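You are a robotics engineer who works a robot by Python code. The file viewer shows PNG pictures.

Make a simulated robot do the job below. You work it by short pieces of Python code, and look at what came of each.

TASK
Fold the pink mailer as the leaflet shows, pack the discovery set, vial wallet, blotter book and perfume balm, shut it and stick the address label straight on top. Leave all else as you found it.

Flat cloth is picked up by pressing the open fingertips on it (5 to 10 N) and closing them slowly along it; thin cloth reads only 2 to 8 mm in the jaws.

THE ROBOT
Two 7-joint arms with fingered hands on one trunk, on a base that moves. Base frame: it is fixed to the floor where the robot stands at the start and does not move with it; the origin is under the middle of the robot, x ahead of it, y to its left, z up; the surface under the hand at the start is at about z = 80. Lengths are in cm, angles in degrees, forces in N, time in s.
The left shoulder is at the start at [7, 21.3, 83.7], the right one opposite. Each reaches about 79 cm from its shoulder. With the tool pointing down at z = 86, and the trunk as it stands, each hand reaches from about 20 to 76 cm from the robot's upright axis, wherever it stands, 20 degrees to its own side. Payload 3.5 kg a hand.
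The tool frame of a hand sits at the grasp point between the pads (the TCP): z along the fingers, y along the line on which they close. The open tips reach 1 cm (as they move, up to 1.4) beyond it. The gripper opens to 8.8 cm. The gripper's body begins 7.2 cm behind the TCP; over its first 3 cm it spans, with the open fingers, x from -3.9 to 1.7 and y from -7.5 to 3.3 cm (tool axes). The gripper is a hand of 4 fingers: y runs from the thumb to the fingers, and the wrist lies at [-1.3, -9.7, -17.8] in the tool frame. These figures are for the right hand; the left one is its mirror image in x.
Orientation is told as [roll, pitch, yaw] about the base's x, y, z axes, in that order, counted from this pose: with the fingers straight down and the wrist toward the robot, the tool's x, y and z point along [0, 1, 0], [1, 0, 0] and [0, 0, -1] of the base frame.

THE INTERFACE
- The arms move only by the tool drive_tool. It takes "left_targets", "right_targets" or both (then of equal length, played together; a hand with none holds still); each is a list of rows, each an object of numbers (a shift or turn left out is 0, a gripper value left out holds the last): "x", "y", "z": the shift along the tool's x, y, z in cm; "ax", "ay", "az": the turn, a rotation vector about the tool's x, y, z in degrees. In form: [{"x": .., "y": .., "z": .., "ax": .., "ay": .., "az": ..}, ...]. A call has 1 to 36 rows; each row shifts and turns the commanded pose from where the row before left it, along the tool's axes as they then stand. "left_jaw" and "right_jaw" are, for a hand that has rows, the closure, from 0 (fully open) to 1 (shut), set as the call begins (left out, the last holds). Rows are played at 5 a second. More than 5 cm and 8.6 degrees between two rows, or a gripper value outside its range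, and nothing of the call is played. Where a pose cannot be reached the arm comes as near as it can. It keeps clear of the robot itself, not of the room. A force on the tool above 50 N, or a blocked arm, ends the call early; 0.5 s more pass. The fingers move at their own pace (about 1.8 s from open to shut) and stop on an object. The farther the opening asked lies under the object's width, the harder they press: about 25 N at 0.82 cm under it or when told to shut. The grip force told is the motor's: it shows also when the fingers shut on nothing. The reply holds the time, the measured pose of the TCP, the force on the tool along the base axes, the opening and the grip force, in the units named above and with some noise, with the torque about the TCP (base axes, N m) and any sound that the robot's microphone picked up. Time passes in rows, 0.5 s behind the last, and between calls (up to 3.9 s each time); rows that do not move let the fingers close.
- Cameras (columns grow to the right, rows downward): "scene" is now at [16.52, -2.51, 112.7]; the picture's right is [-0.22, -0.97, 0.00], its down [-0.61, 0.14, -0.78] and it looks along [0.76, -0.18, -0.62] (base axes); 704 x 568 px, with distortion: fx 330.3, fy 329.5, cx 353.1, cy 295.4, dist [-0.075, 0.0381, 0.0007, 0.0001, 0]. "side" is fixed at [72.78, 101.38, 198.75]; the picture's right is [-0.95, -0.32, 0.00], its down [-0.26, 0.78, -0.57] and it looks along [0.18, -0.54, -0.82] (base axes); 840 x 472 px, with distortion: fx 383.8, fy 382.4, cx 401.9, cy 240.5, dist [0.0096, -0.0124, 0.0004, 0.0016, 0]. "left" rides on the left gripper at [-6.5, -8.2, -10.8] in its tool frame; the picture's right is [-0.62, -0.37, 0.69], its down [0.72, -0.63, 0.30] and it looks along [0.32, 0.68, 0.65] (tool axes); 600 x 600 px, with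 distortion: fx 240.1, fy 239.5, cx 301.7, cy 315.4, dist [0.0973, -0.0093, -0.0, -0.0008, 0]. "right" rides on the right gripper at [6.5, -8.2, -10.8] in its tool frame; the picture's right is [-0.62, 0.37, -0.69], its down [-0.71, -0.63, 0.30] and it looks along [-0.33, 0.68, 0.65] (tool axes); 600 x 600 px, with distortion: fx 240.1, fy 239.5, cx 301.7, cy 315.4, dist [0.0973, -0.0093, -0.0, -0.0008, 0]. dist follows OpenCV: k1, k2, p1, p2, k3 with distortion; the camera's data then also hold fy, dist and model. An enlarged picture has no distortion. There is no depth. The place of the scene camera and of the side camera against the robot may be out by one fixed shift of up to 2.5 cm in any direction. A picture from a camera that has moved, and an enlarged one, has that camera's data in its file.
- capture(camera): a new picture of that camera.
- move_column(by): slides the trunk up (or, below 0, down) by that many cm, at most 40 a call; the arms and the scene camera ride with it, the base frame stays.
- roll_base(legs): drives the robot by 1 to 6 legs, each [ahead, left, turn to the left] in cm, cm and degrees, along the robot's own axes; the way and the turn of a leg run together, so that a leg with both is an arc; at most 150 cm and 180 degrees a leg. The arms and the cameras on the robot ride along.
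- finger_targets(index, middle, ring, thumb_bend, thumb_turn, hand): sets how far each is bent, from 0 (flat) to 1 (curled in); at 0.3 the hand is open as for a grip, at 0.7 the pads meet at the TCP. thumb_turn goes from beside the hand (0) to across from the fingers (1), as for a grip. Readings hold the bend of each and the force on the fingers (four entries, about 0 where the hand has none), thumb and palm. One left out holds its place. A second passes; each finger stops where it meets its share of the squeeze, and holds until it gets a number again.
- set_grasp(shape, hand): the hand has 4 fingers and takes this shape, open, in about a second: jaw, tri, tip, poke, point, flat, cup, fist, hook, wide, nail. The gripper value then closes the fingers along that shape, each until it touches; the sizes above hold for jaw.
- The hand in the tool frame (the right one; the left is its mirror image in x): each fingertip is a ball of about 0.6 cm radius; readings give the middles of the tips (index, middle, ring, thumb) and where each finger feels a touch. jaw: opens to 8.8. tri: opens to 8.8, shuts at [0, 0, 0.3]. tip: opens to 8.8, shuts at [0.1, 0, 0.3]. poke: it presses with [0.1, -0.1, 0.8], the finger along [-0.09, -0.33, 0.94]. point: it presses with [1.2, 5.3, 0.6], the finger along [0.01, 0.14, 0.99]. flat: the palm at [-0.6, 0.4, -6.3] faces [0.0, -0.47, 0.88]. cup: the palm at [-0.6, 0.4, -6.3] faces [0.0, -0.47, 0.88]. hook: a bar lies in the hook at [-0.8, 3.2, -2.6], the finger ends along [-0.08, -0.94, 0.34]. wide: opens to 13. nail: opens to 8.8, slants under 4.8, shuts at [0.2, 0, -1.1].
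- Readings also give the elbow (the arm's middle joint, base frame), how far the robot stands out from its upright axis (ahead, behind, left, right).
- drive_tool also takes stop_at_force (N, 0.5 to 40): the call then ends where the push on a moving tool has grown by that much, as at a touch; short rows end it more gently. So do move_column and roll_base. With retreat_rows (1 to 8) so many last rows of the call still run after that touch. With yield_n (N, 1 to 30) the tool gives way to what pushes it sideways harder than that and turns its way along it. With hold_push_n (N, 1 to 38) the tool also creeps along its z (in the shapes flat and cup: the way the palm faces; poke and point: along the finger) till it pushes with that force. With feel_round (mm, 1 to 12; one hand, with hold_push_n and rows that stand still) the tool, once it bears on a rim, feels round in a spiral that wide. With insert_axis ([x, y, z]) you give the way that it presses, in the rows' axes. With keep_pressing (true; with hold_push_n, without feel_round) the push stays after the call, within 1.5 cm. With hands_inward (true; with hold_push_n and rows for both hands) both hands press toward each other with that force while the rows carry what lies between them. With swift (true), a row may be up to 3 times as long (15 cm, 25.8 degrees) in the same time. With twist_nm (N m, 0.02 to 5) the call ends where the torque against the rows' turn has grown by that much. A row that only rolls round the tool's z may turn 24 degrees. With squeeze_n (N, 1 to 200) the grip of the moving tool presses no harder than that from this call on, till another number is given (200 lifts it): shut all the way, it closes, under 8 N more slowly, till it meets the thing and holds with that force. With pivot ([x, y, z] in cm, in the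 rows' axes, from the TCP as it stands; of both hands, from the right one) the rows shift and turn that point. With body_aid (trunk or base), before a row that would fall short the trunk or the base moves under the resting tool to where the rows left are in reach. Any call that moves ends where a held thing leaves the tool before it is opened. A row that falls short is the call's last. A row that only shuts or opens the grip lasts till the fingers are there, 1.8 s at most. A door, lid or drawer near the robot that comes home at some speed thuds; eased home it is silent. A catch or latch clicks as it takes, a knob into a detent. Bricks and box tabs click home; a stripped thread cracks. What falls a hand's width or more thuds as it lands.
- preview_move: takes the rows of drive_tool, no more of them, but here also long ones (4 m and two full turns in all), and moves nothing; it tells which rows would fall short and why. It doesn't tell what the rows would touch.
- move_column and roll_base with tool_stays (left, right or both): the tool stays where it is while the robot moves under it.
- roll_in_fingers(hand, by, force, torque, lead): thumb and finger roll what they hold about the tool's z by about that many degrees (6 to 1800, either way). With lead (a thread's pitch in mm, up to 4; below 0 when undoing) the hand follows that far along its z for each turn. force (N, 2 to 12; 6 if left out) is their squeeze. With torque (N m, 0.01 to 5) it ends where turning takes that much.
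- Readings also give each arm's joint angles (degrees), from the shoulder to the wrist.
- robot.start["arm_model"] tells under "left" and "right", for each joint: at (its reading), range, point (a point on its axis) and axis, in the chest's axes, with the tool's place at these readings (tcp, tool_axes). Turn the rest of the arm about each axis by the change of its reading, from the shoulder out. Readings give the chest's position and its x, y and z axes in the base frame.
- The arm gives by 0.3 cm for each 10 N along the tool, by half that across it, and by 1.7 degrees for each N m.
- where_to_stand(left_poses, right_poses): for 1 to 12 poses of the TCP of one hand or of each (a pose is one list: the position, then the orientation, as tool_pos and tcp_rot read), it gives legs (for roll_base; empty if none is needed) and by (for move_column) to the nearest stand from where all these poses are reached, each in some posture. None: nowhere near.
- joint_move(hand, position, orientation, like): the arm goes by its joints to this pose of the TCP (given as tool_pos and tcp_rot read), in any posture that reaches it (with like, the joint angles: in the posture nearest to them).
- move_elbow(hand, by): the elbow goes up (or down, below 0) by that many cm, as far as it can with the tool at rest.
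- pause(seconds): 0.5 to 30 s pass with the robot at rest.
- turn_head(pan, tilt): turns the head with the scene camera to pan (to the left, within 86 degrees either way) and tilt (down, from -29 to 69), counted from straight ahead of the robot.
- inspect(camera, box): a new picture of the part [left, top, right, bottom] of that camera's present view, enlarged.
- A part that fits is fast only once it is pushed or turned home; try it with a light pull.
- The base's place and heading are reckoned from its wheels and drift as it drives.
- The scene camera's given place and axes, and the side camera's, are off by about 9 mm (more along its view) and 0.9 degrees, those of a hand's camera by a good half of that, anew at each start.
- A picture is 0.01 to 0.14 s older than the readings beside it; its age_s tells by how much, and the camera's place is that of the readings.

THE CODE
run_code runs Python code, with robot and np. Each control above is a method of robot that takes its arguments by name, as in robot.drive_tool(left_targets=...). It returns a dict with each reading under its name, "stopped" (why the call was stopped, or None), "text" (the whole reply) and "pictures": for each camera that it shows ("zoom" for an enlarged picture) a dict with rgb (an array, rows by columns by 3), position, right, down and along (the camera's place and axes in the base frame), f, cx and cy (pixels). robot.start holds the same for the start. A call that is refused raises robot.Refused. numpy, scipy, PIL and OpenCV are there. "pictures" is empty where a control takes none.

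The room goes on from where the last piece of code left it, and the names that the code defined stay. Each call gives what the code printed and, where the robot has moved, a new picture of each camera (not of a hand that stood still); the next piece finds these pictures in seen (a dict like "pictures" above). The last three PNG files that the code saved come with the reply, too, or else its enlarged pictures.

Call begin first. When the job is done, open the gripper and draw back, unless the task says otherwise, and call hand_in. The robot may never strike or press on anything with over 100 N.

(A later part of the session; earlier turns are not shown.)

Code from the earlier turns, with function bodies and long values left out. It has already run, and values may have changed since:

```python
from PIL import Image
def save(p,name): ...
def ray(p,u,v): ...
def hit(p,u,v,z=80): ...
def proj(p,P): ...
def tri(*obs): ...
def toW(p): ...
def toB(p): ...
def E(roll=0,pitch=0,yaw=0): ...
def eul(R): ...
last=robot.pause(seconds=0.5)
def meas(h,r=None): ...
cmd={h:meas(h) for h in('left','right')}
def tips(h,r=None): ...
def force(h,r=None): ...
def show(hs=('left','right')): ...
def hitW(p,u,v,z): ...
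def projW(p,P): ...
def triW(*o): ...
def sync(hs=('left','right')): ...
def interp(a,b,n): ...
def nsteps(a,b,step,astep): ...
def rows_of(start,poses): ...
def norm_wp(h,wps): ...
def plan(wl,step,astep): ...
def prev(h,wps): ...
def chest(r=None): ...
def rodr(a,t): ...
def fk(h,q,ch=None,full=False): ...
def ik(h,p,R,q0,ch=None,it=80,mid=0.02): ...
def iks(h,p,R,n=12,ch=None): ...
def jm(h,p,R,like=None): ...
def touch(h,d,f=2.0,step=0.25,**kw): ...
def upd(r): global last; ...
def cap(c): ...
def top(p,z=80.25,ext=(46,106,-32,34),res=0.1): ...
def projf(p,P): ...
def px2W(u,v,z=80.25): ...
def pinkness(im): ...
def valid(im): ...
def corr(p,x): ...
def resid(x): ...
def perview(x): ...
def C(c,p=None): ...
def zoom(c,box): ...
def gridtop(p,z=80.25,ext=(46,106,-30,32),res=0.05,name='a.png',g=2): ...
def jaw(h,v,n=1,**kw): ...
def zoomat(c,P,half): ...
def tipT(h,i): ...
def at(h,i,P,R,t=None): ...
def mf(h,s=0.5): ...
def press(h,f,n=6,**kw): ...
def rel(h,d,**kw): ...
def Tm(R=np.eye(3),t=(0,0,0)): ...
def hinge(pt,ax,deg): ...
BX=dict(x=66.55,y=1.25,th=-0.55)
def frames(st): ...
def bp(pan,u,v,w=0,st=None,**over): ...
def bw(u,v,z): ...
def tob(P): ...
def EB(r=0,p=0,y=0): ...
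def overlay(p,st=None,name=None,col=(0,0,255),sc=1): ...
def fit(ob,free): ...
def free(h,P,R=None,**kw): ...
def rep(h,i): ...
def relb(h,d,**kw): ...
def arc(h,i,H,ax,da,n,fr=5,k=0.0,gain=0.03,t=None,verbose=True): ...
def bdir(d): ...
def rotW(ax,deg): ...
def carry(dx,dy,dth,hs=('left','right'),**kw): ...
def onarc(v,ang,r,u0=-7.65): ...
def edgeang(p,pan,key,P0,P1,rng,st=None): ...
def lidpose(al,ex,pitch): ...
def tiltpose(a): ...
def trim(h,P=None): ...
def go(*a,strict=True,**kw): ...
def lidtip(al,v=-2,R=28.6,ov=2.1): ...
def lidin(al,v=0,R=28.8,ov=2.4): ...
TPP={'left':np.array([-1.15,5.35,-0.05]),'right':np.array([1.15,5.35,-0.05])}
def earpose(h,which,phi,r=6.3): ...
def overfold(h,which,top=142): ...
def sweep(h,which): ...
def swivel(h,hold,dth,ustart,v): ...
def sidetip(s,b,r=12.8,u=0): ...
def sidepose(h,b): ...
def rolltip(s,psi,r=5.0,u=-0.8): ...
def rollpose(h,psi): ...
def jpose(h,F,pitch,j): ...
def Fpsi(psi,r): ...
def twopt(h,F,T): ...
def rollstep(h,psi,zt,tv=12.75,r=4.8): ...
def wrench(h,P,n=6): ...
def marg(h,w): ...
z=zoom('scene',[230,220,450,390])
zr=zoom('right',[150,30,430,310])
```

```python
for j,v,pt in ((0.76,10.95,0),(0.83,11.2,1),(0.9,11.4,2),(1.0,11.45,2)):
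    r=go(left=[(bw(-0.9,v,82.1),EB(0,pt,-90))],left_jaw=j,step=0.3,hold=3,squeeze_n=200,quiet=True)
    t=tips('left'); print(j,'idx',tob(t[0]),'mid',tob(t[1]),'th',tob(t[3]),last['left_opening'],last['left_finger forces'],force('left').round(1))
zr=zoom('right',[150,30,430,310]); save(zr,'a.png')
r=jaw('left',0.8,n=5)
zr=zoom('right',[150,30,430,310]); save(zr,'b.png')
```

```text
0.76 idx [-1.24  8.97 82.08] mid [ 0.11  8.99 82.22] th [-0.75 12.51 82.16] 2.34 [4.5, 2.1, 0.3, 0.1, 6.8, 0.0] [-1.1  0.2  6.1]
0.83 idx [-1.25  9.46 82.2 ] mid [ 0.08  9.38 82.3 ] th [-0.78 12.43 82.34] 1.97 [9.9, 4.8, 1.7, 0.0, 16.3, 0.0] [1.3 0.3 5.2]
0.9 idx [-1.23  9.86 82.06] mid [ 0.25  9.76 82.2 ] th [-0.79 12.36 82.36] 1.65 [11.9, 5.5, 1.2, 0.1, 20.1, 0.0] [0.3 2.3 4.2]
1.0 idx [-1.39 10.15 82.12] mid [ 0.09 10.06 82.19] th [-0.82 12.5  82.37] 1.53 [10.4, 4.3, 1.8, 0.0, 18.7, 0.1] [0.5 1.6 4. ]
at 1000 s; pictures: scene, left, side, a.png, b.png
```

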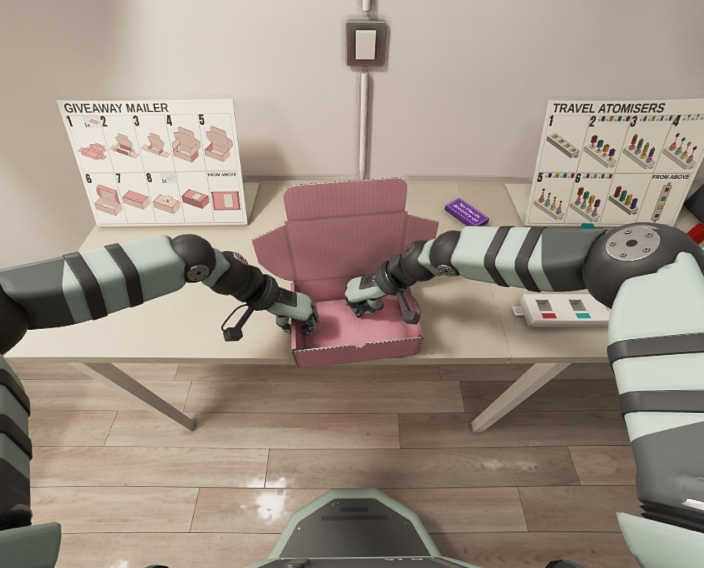

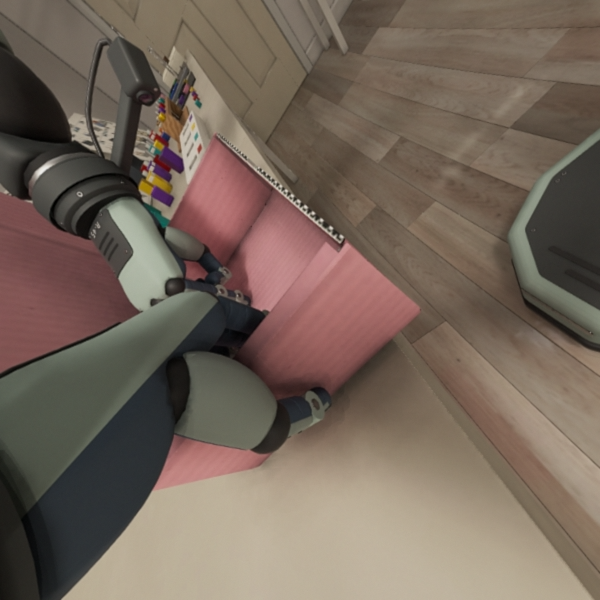

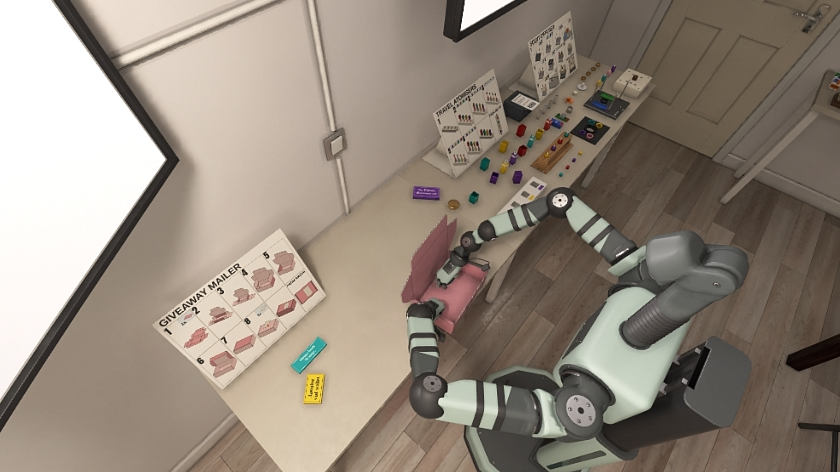

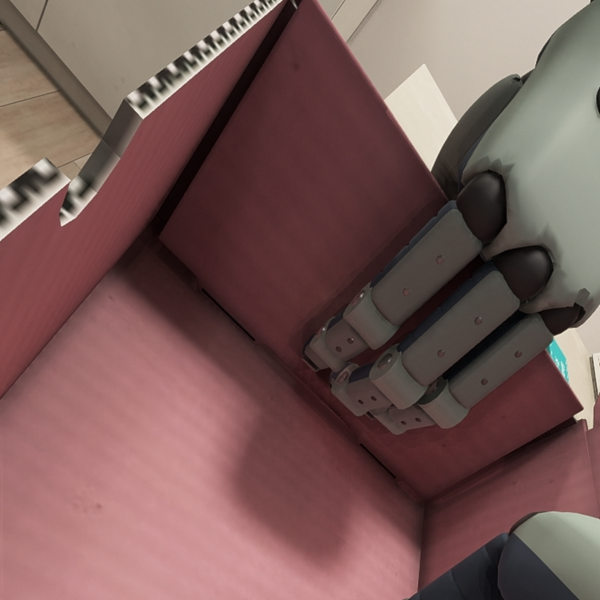

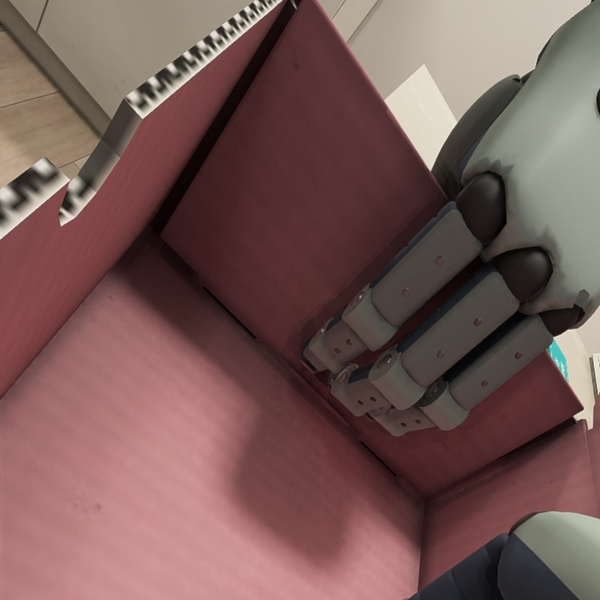

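```python
def st(h='left'):
    t=tips(h); print('idx',tob(t[0]),'mid',tob(t[1]),'th',tob(t[3]),last[h+'_opening'],last[h+'_finger forces'],force(h).round(1))
st()
r=go(left=[(bw(-0.9,11.4,82.2),EB(0,2,-90))],left_jaw=1.0,step=0.3,hold=4,quiet=True); st()
for zz in (82.35,82.5):
    r=go(left=[(bw(-0.9,11.5,zz),EB(0,2,-90))],step=0.1,hold=3,quiet=True); st()
zr=zoom('right',[150,30,430,310]); save(zr,'a.png')
```

```text
idx [-1.41 10.07 82.13] mid [ 0.09 10.03 82.18] th [-0.88 12.65 82.33] 1.97 [0.1, 0.3, 0.0, 0.1, 1.7, 0.0] [-0.6  0.6 -0.3]
idx [-1.07 10.82 82.07] mid [-0.02 10.74 81.89] th [-0.92 12.33 82.11] 0.95 [11.9, 5.3, 3.0, 0.0, 20.8, 0.0] [-1.3  2.2  0. ]
idx [-1.01 10.75 82.05] mid [ 0.05 10.74 81.98] th [-0.84 12.33 82.2 ] 0.74 [11.8, 5.2, 2.7, 0.0, 20.3, 0.1] [-1.   1.1 -5.5]
idx [-1.55 10.78 82.05] mid [ 0.03 10.79 82.06] th [-0.85 12.35 82.22] 0.66 [11.0, 4.5, 3.2, 0.0, 20.3, 0.1] [ 1.8  1.8 -7.3]
at 1004 s; pictures: scene, left, side, a.png
```

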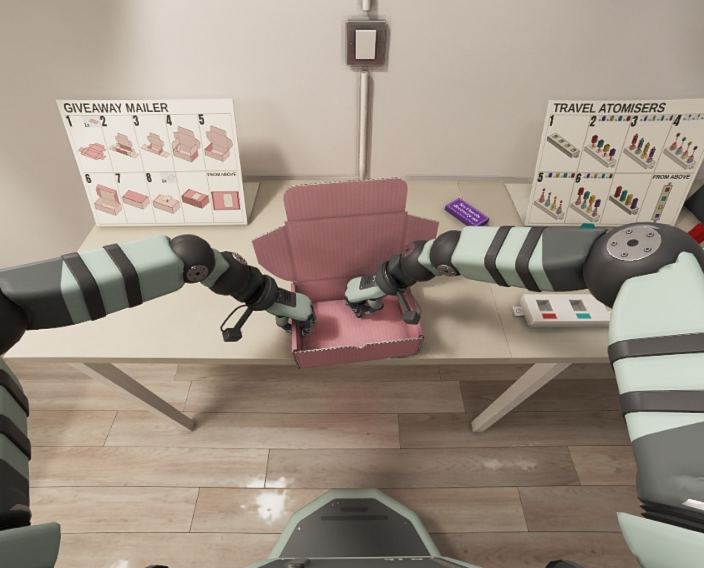

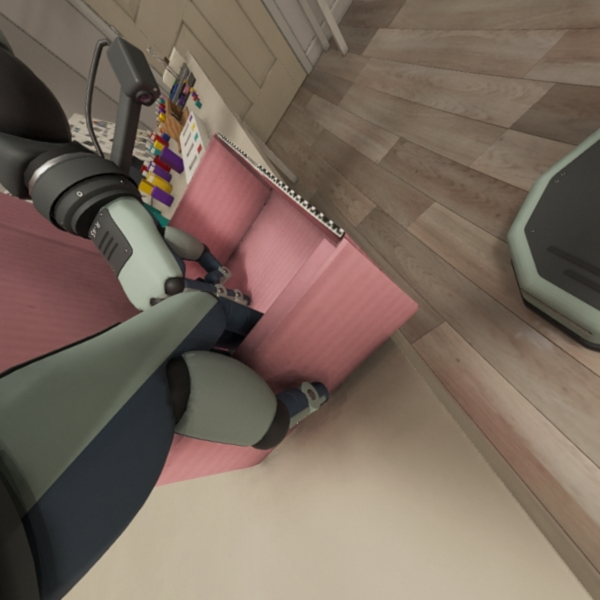

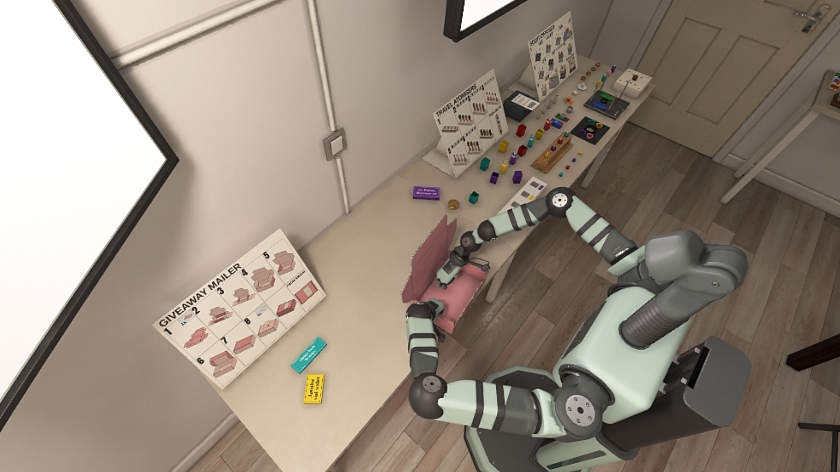

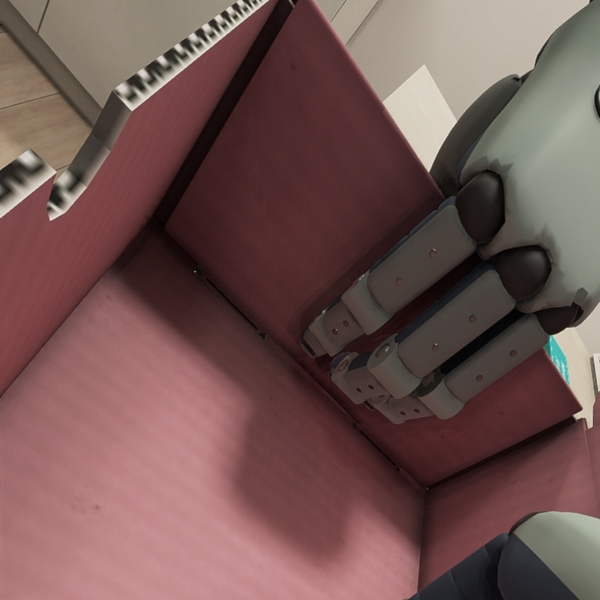

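```python
r=go(left=[(bw(-0.9,11.45,82.15),EB(0,2,-90))],step=0.1,hold=3,quiet=True); st()
r=jaw('left',0.8,n=5); st()
zr=zoom('right',[150,30,430,310]); save(zr,'a.png')
```

```text
idx [-1.3  10.69 81.99] mid [ 0.1  10.73 82.03] th [-0.77 12.3  82.19] 0.71 [8.9, 4.8, 3.3, 0.1, 22.2, 0.1] [-0.2  4.2  0.1]
>> heard: click, click
idx [-1.3   9.98 81.87] mid [ 0.08  9.95 81.97] th [-0.81 12.82 82.07] 1.73 [0.1, 0.0, 0.0, 0.1, 0.0, 0.1] [ 0.1  0.1 -0.1]
at 1008 s; pictures: scene, left, side, a.png
```

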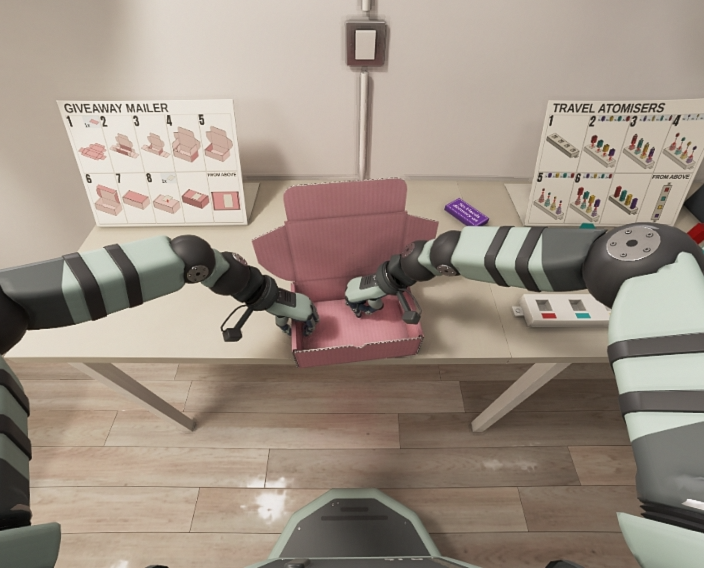

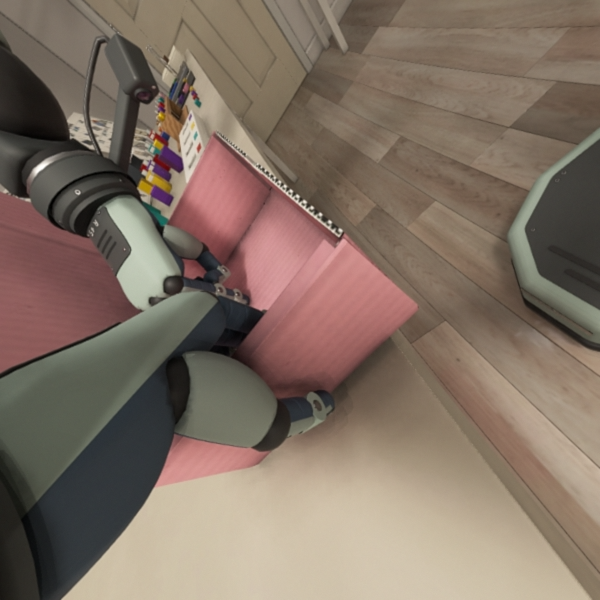

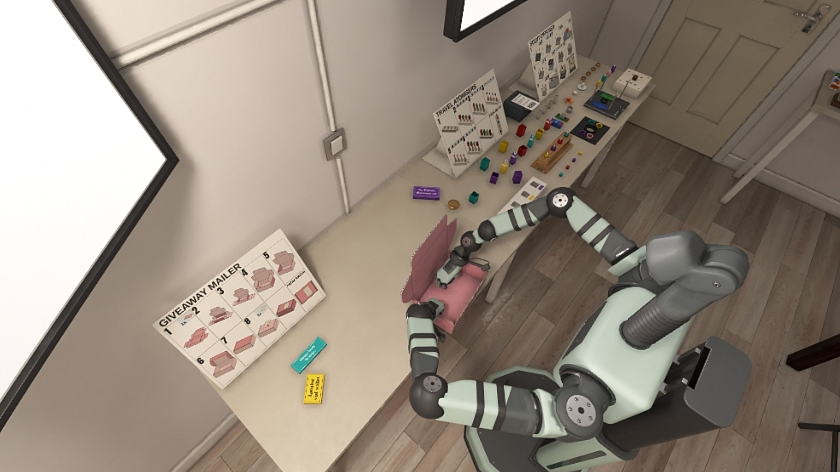

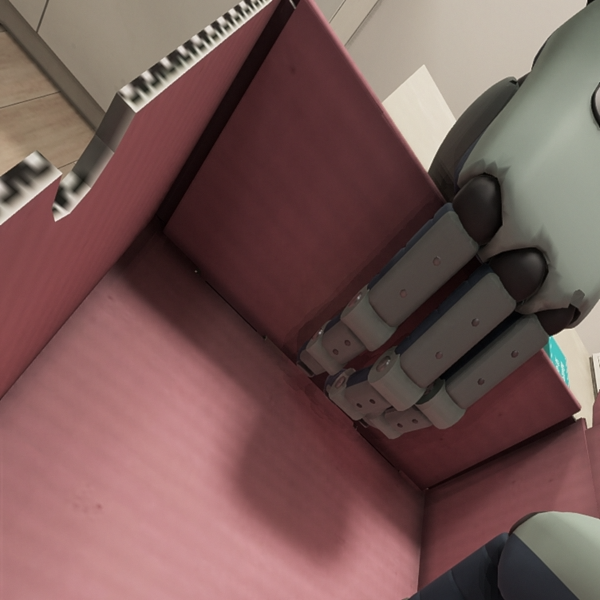

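```python
BX.update(sideL=90,brL=90,inL=90,beL=90,feL=90)
jaw('left',0.6,n=4); sync('left')
rel('left',[0,0,11],step=1.5,quiet=True)
sync('right'); relb('right',[0,0,0.6],step=0.3,quiet=True); sync('right'); relb('right',[-2,0,2],step=1,quiet=True)
go(right=[(bw(-1,-3,94),EB(0,0,72)),(bw(-5,-18,99),EB(0,0,65))],left=[(bw(-2,14,96),EB(0,0,-85)),(bw(-3,24,99),EB(0,0,-75))],step=2.5,quiet=True); sync(); show()
z=zoom('scene',[230,160,470,390]); overlay(z,name='a.png',sc=1.5)
pl=C('left',cap('left')); pr=C('right',cap('right')); overlay(pl,name='b.png',sc=1.5); overlay(pr,name='c.png',sc=1.5);
```

```text
left p [48.13 23.85 98.74] rpy [  0.3  -0.2 -68.4] F [-0.5  0.3  0.3] open 3.48 ff [0.0, 0.1, 0.1, 0.1, 0.0, 0.0]
right p [ 51.37 -17.81  98.69] rpy [ 0.2  0.6 71.7] F [ 0.3  0.8 -1.4] open 0.0 ff [0.0, 0.0, 0.0, 0.0, 0.1, 0.0]
at 1018 s; pictures: scene, right, left, side, a.png, b.png, c.png
```

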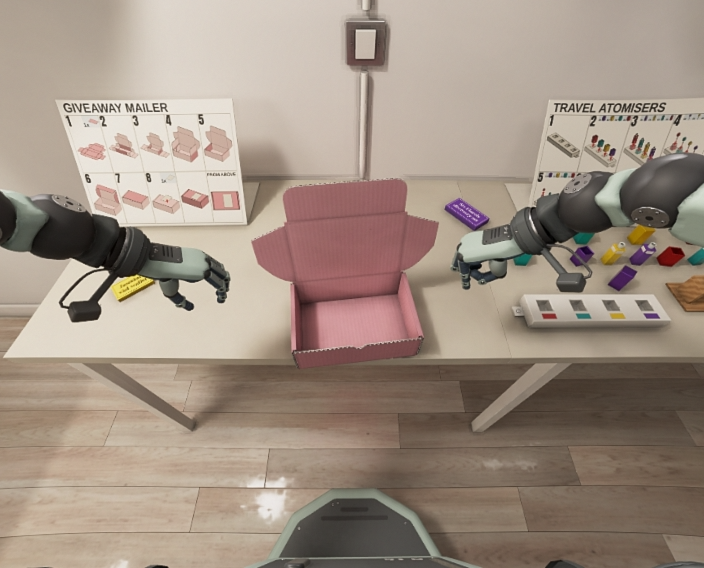

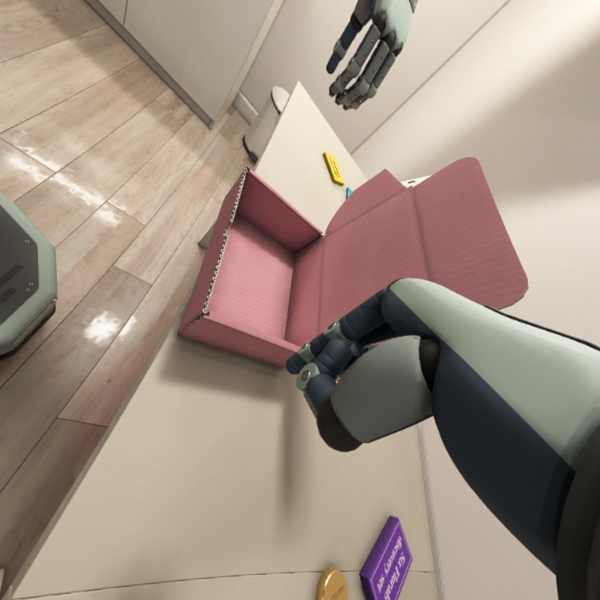

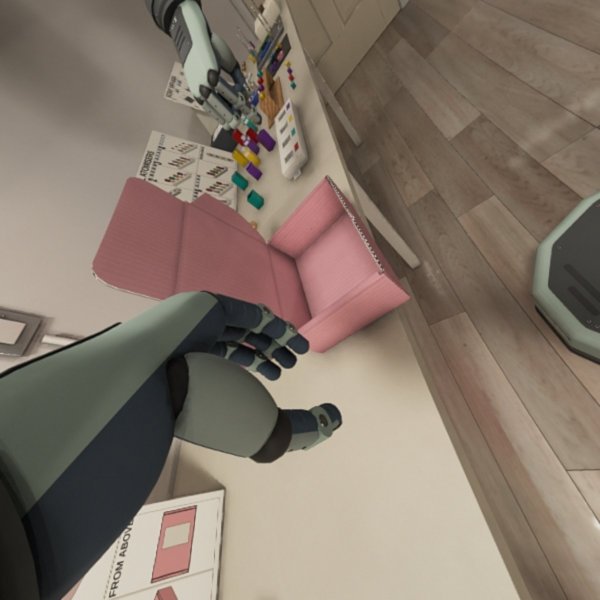

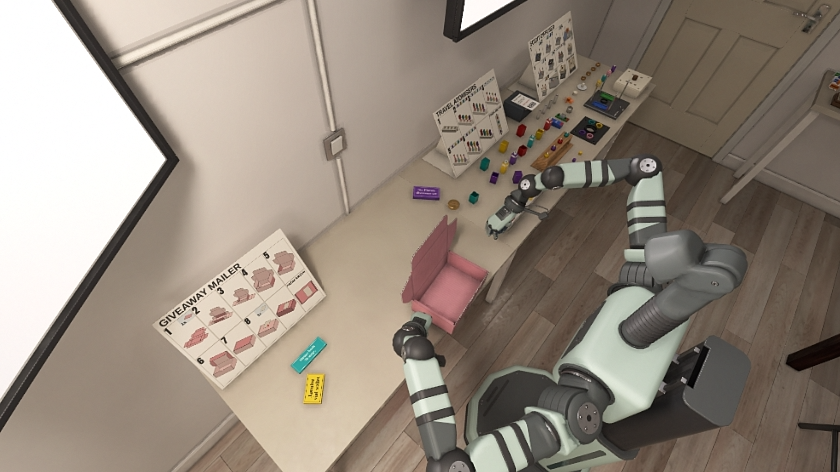

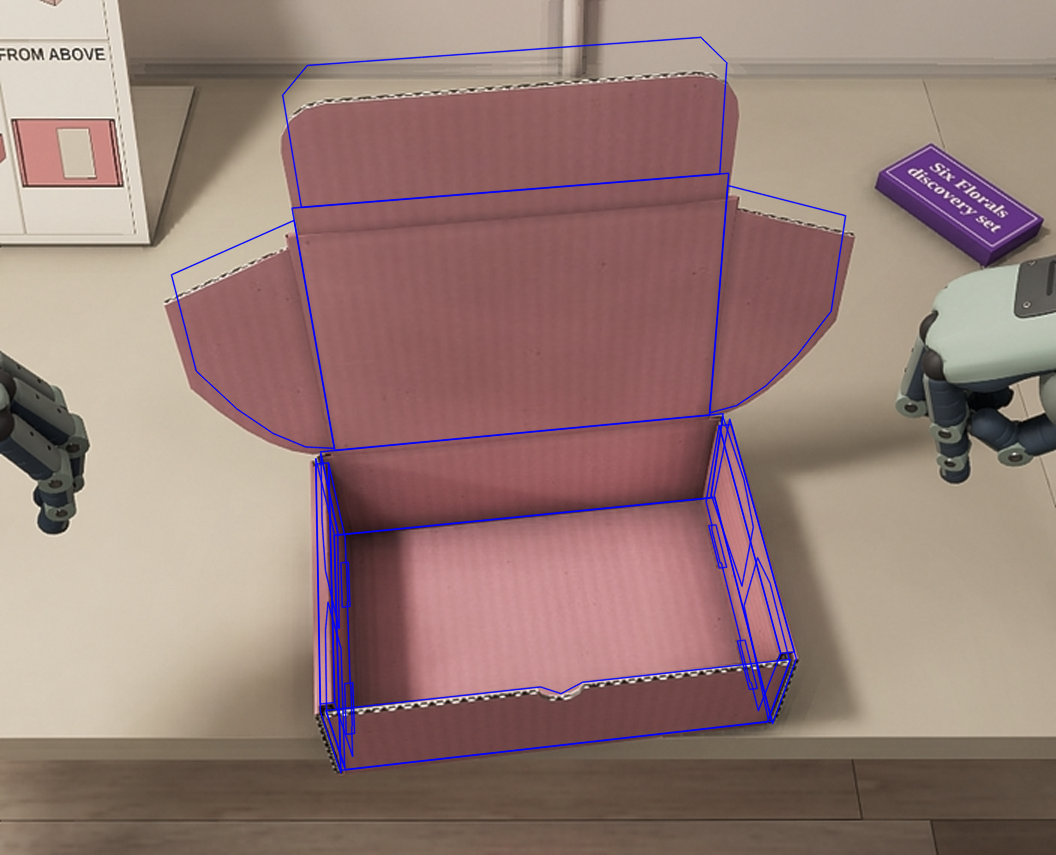

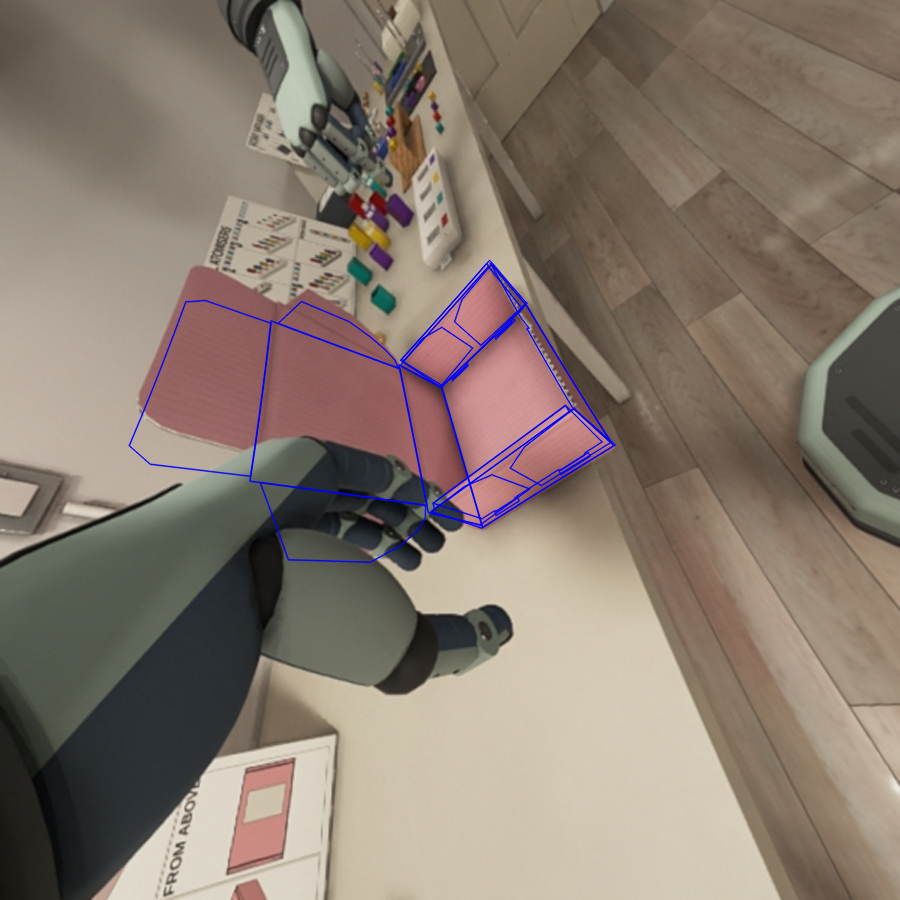

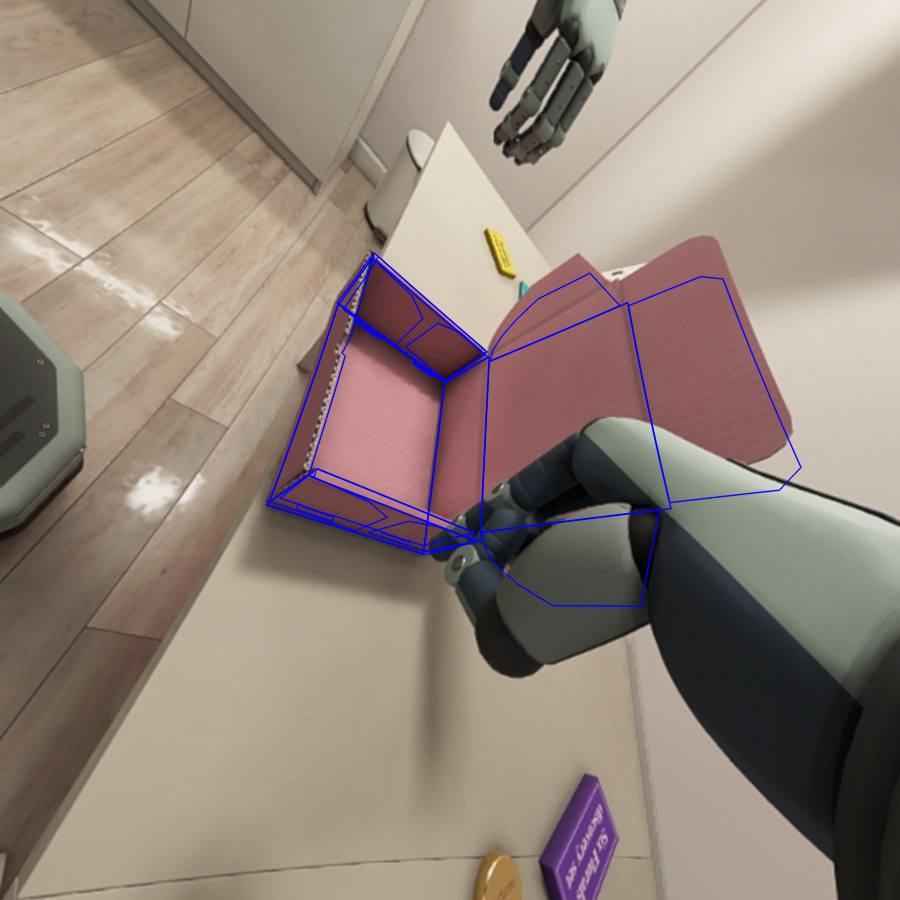

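```python
BX.update(back=86,lid=-4.5,dustL=2,dustR=0,front=88)
upd(robot.set_grasp(shape='tri',hand='right')); upd(robot.set_grasp(shape='tri',hand='left'))
upd(robot.drive_tool(left_targets=[{}]*4,right_targets=[{}]*4,left_jaw=0.55,right_jaw=0.55)); print(last['left_fingertips'],last['right_fingertips'])
RL=EB(0,0,-90); RR=EB(0,0,90)
go(left=[(bw(-2,11.45,93),RL)],right=[(bw(-2,-11.45,93),RR)],step=2.5,quiet=True)
go(left=[(bw(-2,11.45,85.5),RL)],right=[(bw(-2,-11.45,85.5),RR)],step=1.2,stop_at_force=4)
upd(robot.drive_tool(left_targets=[{}]*6,right_targets=[{}]*6,left_jaw=1,right_jaw=1,squeeze_n=9)); show()
carry(60-BX['x'],0.5-BX['y'],-BX['th'],step=0.6,astep=1.5); show()
z=zoom('scene',[230,140,470,380]); overlay(z,name='a.png',sc=1.5);
```

```text
[[-0.72, 2.49, 0.39], [0.7, 2.49, 0.34], [2.14, -0.59, -4.53], [0.05, -2.57, 0.2]] [[0.64, 2.57, 0.28], [-0.71, 2.56, 0.44], [-2.06, -0.54, -4.56], [-0.04, -2.68, 0.21]]
left p [51.09 11.88 85.58] rpy [ -0.1   0.1 -83.4] F [ 0.1 -3.  -0.3] open 0.52 ff [4.8, 5.0, 0.0, 0.0, 7.5, 0.1]
right p [ 53.33 -11.08  85.43] rpy [-0.1 -0.1 96.5] F [-0.   2.5  0.4] open 0.58 ff [5.4, 4.3, 0.0, 0.0, 7.5, 0.0]
  off left [0.25 0.22 0.25] 0.2
left p [58.25 12.17 85.75] rpy [ -0.1   0.2 -89.9] F [-0.6 -3.6  0.3] open 0.6 ff [5.0, 5.5, 0.0, 0.0, 7.2, 0.0]
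right p [ 57.9  -10.9   85.39] rpy [ 0.  -0.1 90.3] F [ 0.3  3.2 -0.4] open 0.59 ff [5.9, 4.7, 0.1, 0.1, 7.2, 0.0]
at 1034 s; pictures: scene, right, left, side, a.png
```

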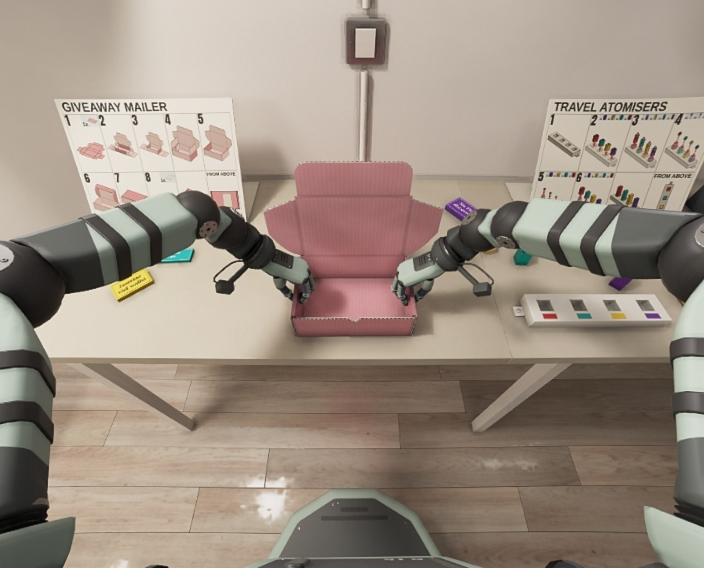

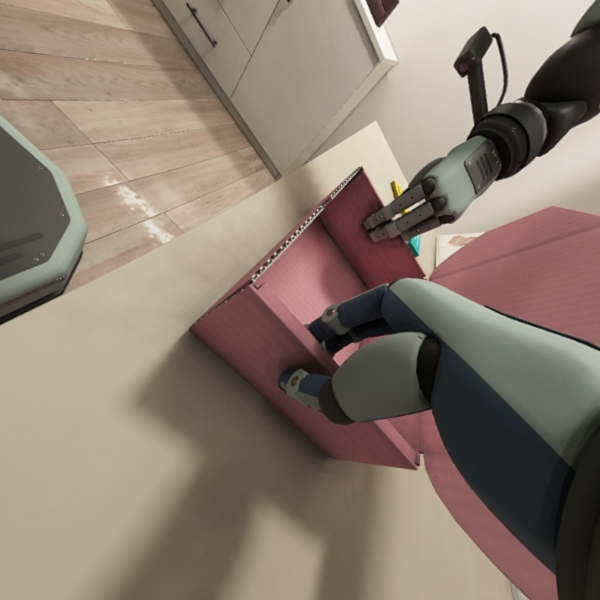

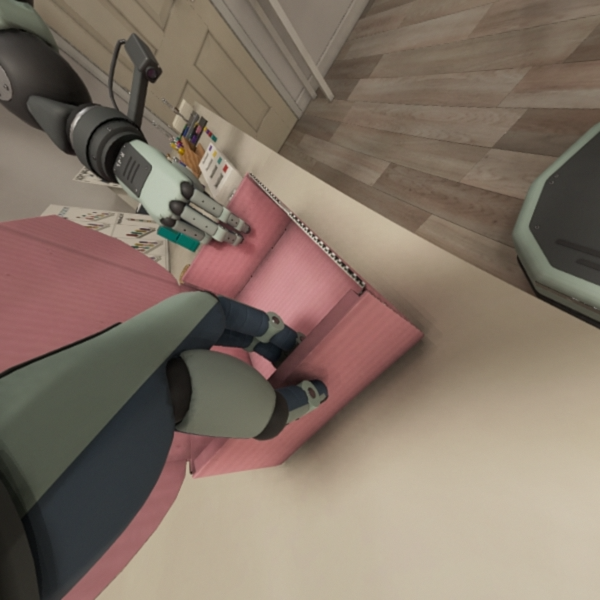

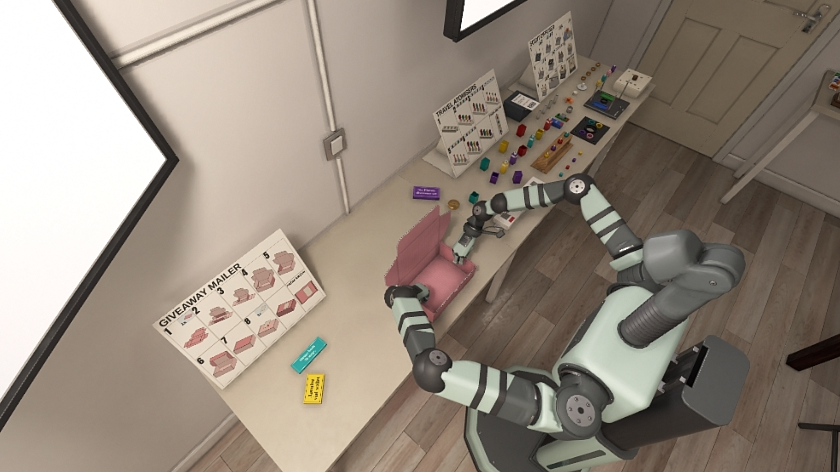

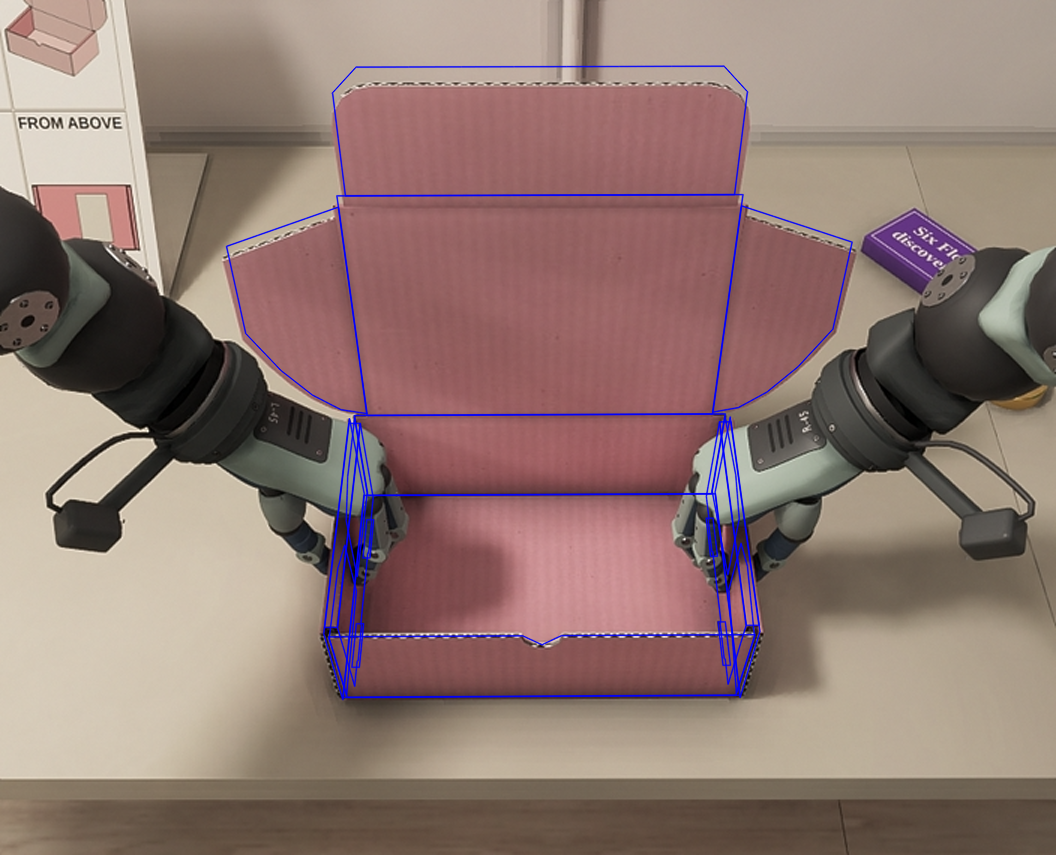

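```python
upd(robot.drive_tool(left_targets=[{}]*5,right_targets=[{}]*5,left_jaw=0.55,right_jaw=0.55,squeeze_n=200)); sync()
go(left=[cmd['left'][0]+[0,0,9],(np.array([48,22,100.]),E(0,0,-70))],right=[cmd['right'][0]+[0,0,9],(np.array([48,-20,100.]),E(0,0,70))],step=2.5,quiet=True)
upd(robot.set_grasp(shape='jaw',hand='right')); upd(robot.set_grasp(shape='jaw',hand='left'))
sA=zoom('scene',[430,185,520,270]); save(sA,'a.png')
sB=zoom('scene',[100,230,210,315]); save(sB,'b.png')
dA=zoom('side',[405,175,485,220]); dB=zoom('side',[255,330,385,410]); 
Image.fromarray(np.vstack([dA['rgb'],dB['rgb']])).save('c.png'); print(dA['rgb'].shape,dB['rgb'].shape)
```

```text
(475, 840, 3) (475, 840, 3)
at 1046 s; pictures: scene, right, left, side, a.png, b.png, c.png
```

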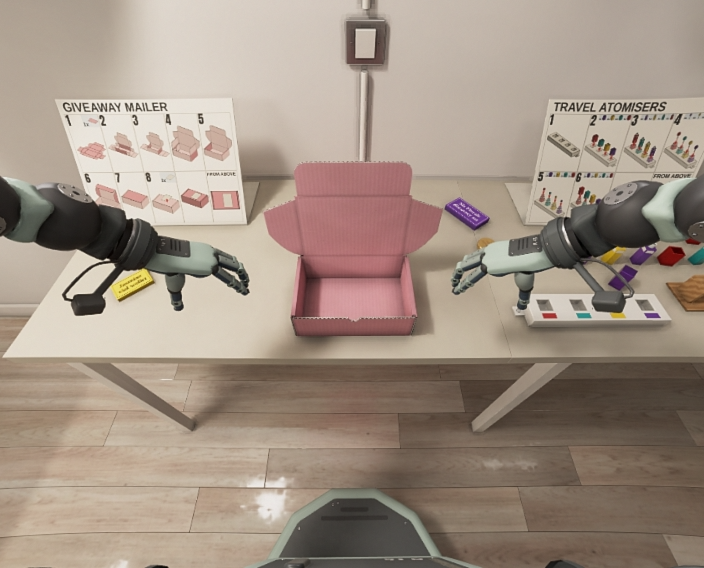

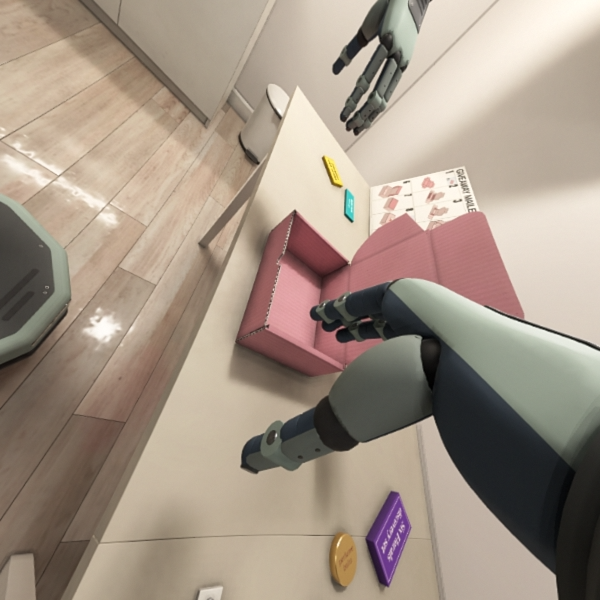

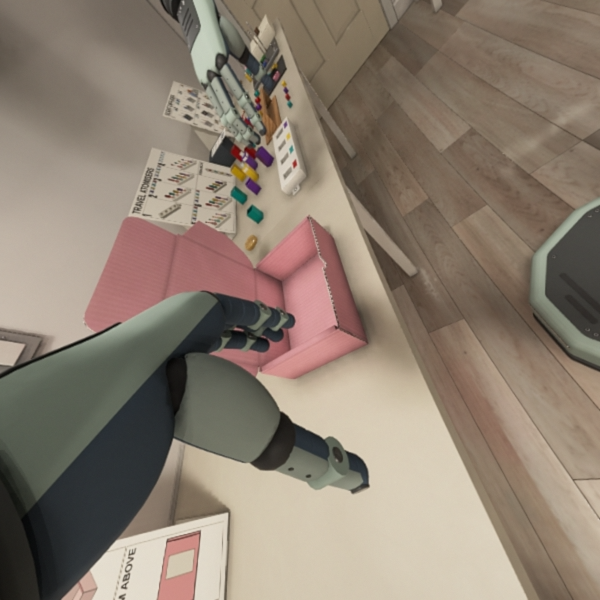

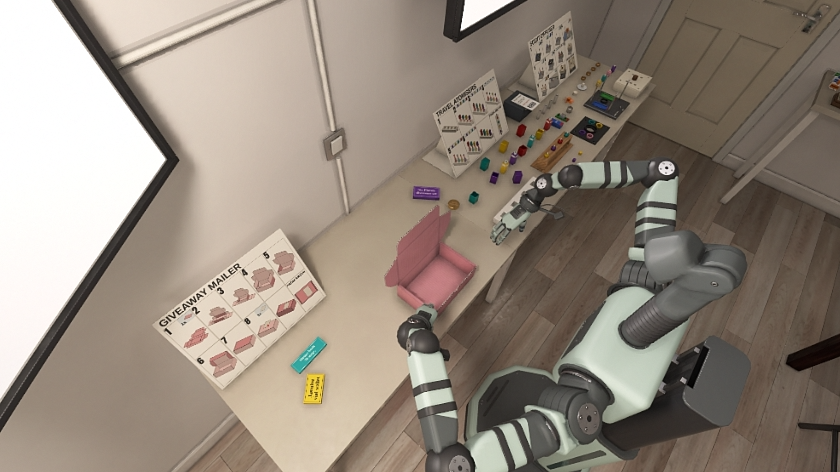

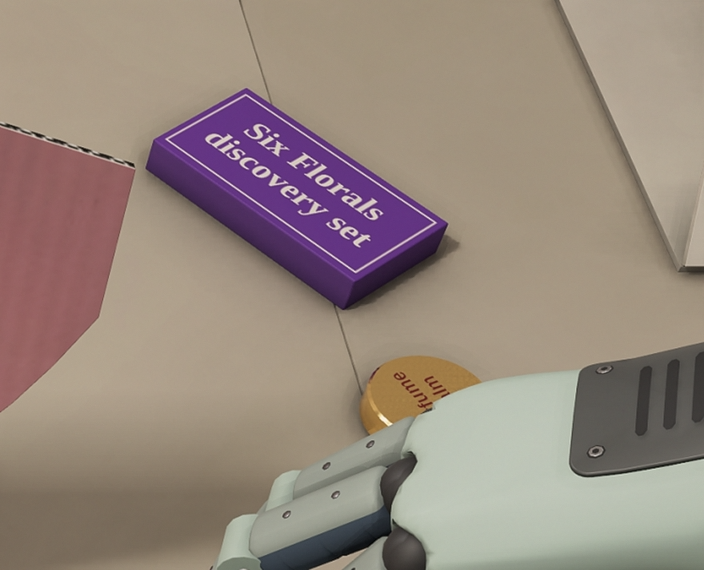

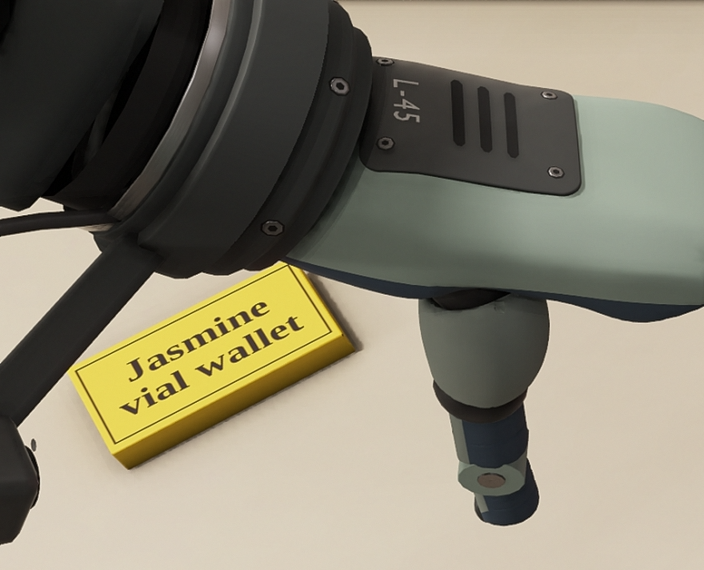

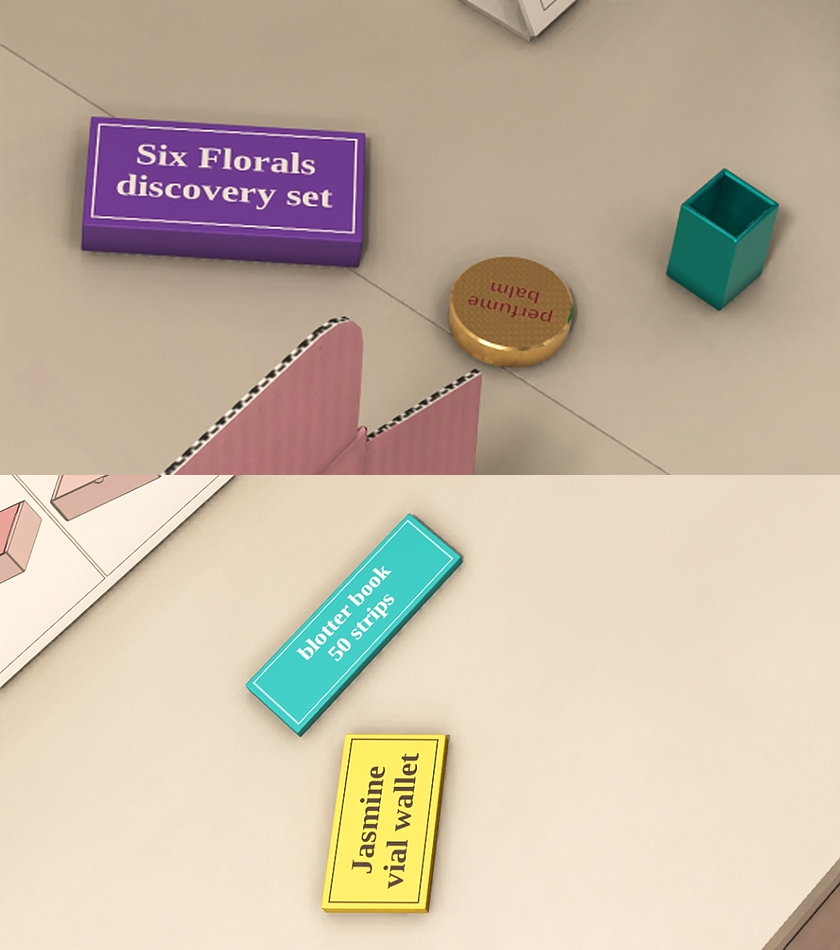

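```python
print('set top corners')
ss=[(152,139),(248,88),(448,224),(353,281)]; dd=[(85,224),(91,117),(366,133),(361,240)]
for a,b in zip(ss,dd): print(triW((sA,*a),(dA,*b)), hitW(sA,*a,82.2).round(2), hitW(dA,*b,82.2).round(2))
print('set bottom',[hitW(sA,*a,80).round(2) for a in [(146,168),(344,309)]],[hitW(dA,*a,80).round(2) for a in [(82,250),(358,266)]])
print('wallet')
ss=[(69,371),(115,455),(348,335)]; dd=[(322,907-475),(428,908-475),(447,735-475)]
for a,b in zip(ss,dd): print(triW((sB,*a),(dB,*b)), hitW(sB,*a,81.3).round(2), hitW(dB,*b,81.3).round(2))
print('wallet bottom',[hitW(sB,*a,80).round(2) for a in [(128,469),(354,350)]])
print('book',[hitW(dB,a,b-475,81).round(2) for a,b in [(247,684),(298,731),(461,556),(410,513)]])
print('balm',[hitW(dA,a,b,81.6).round(2) for a,b in [(449,302),(573,304),(511,256),(511,349)]], hitW(dA,511,367,80).round(2))
print('cap',[hitW(dA,a,b,80).round(2) for a,b in [(667,273),(720,310),(763,271)]],triW((dA,727,169),(dA,727,169)) if 0 else '')
print('leaflet foot',hitW(sA,682,271,80).round(1),hitW(sA,558,0,80).round(1))
```

```text
set top corners
(array([ 92.13, -24.97,  81.54]), array([0.31, 0.31])) [ 91.64 -24.99  82.2 ] [ 91.58 -24.16  82.2 ]
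(array([ 95.73, -29.71,  81.27]), array([0.42, 0.42])) [ 94.96 -29.67  82.2 ] [ 94.95 -28.53  82.2 ]
(array([ 87.06, -36.22,  81.2 ]), array([0.43, 0.43])) [ 86.31 -36.07  82.2 ] [ 86.35 -34.9   82.2 ]
(array([ 83.83, -31.68,  81.12]), array([0.36, 0.36])) [ 82.99 -31.47  82.2 ] [ 83.13 -30.44  82.2 ]
set bottom [array([ 92.45, -25.38,  80.  ]), array([ 83.74, -31.95,  80.  ])] [array([ 92.02, -24.57,  80.  ]), array([ 83.45, -30.94,  80.  ])]
wallet
(array([64.68, 56.38, 81.86]), array([0.37, 0.37])) [64.71 56.97 81.3 ] [65.22 56.23 81.3 ]
(array([60.79, 53.03, 81.93]), array([0.34, 0.34])) [60.87 53.64 81.3 ] [61.29 52.88 81.3 ]
(array([66.36, 46.82, 81.66]), array([0.25, 0.25])) [66.37 47.15 81.3 ] [66.71 46.67 81.3 ]
wallet bottom [array([61.15, 54.06, 80.  ]), array([66.66, 47.67, 80.  ])]
book [array([76.49, 51.65, 81.  ]), array([72.68, 51.48, 81.  ]), array([73.17, 39.83, 81.  ]), array([76.99, 40.01, 81.  ])]
balm [array([ 79.  , -30.62,  81.6 ]), array([ 75.4 , -33.62,  81.6 ]), array([ 78.6, -34. ,  81.6]), array([ 75.86, -30.31,  81.6 ])] [ 75.98 -30.78  80.  ]
cap [array([ 74.23, -38.48,  80.  ]), array([ 71.62, -38.29,  80.  ]), array([ 71.5 , -40.99,  80.  ])] 
leaflet foot [ 85.9 -46.4  80. ] [104.1 -46.4  80. ]
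at 1046 s; pictures: none, as the robot has not moved
```

```python
ps=C('scene',cap('scene'))
print('leg feet',hitW(ps,476,431,0).round(1),hitW(ps,192,430,0).round(1))
print('base rim',[hitW(ps,u,v,25).round(1) for u,v in [(375,490),(330,490),(410,510),(437,555),(272,555)]])
print(last['robot x, y, heading'],toW([*last['robot x, y, heading'][:2],0]),last['stands out'])
```

```text
leg feet [ 50.9 -50.    0. ] [51.8 67.   0. ]
base rim [array([28.2, -6. , 25. ]), array([28.3,  7.8, 25. ]), array([ 22.8, -16.3,  25. ]), array([ 11.8, -22.8,  25. ]), array([12.1, 23.6, 25. ])]
[28.71, 59.0, -22.4] [ 3.38 -0.03  0.  ] [49.3, 26.5, 53.9, 52.8]
at 1048 s; pictures: none, as the robot has not moved
```

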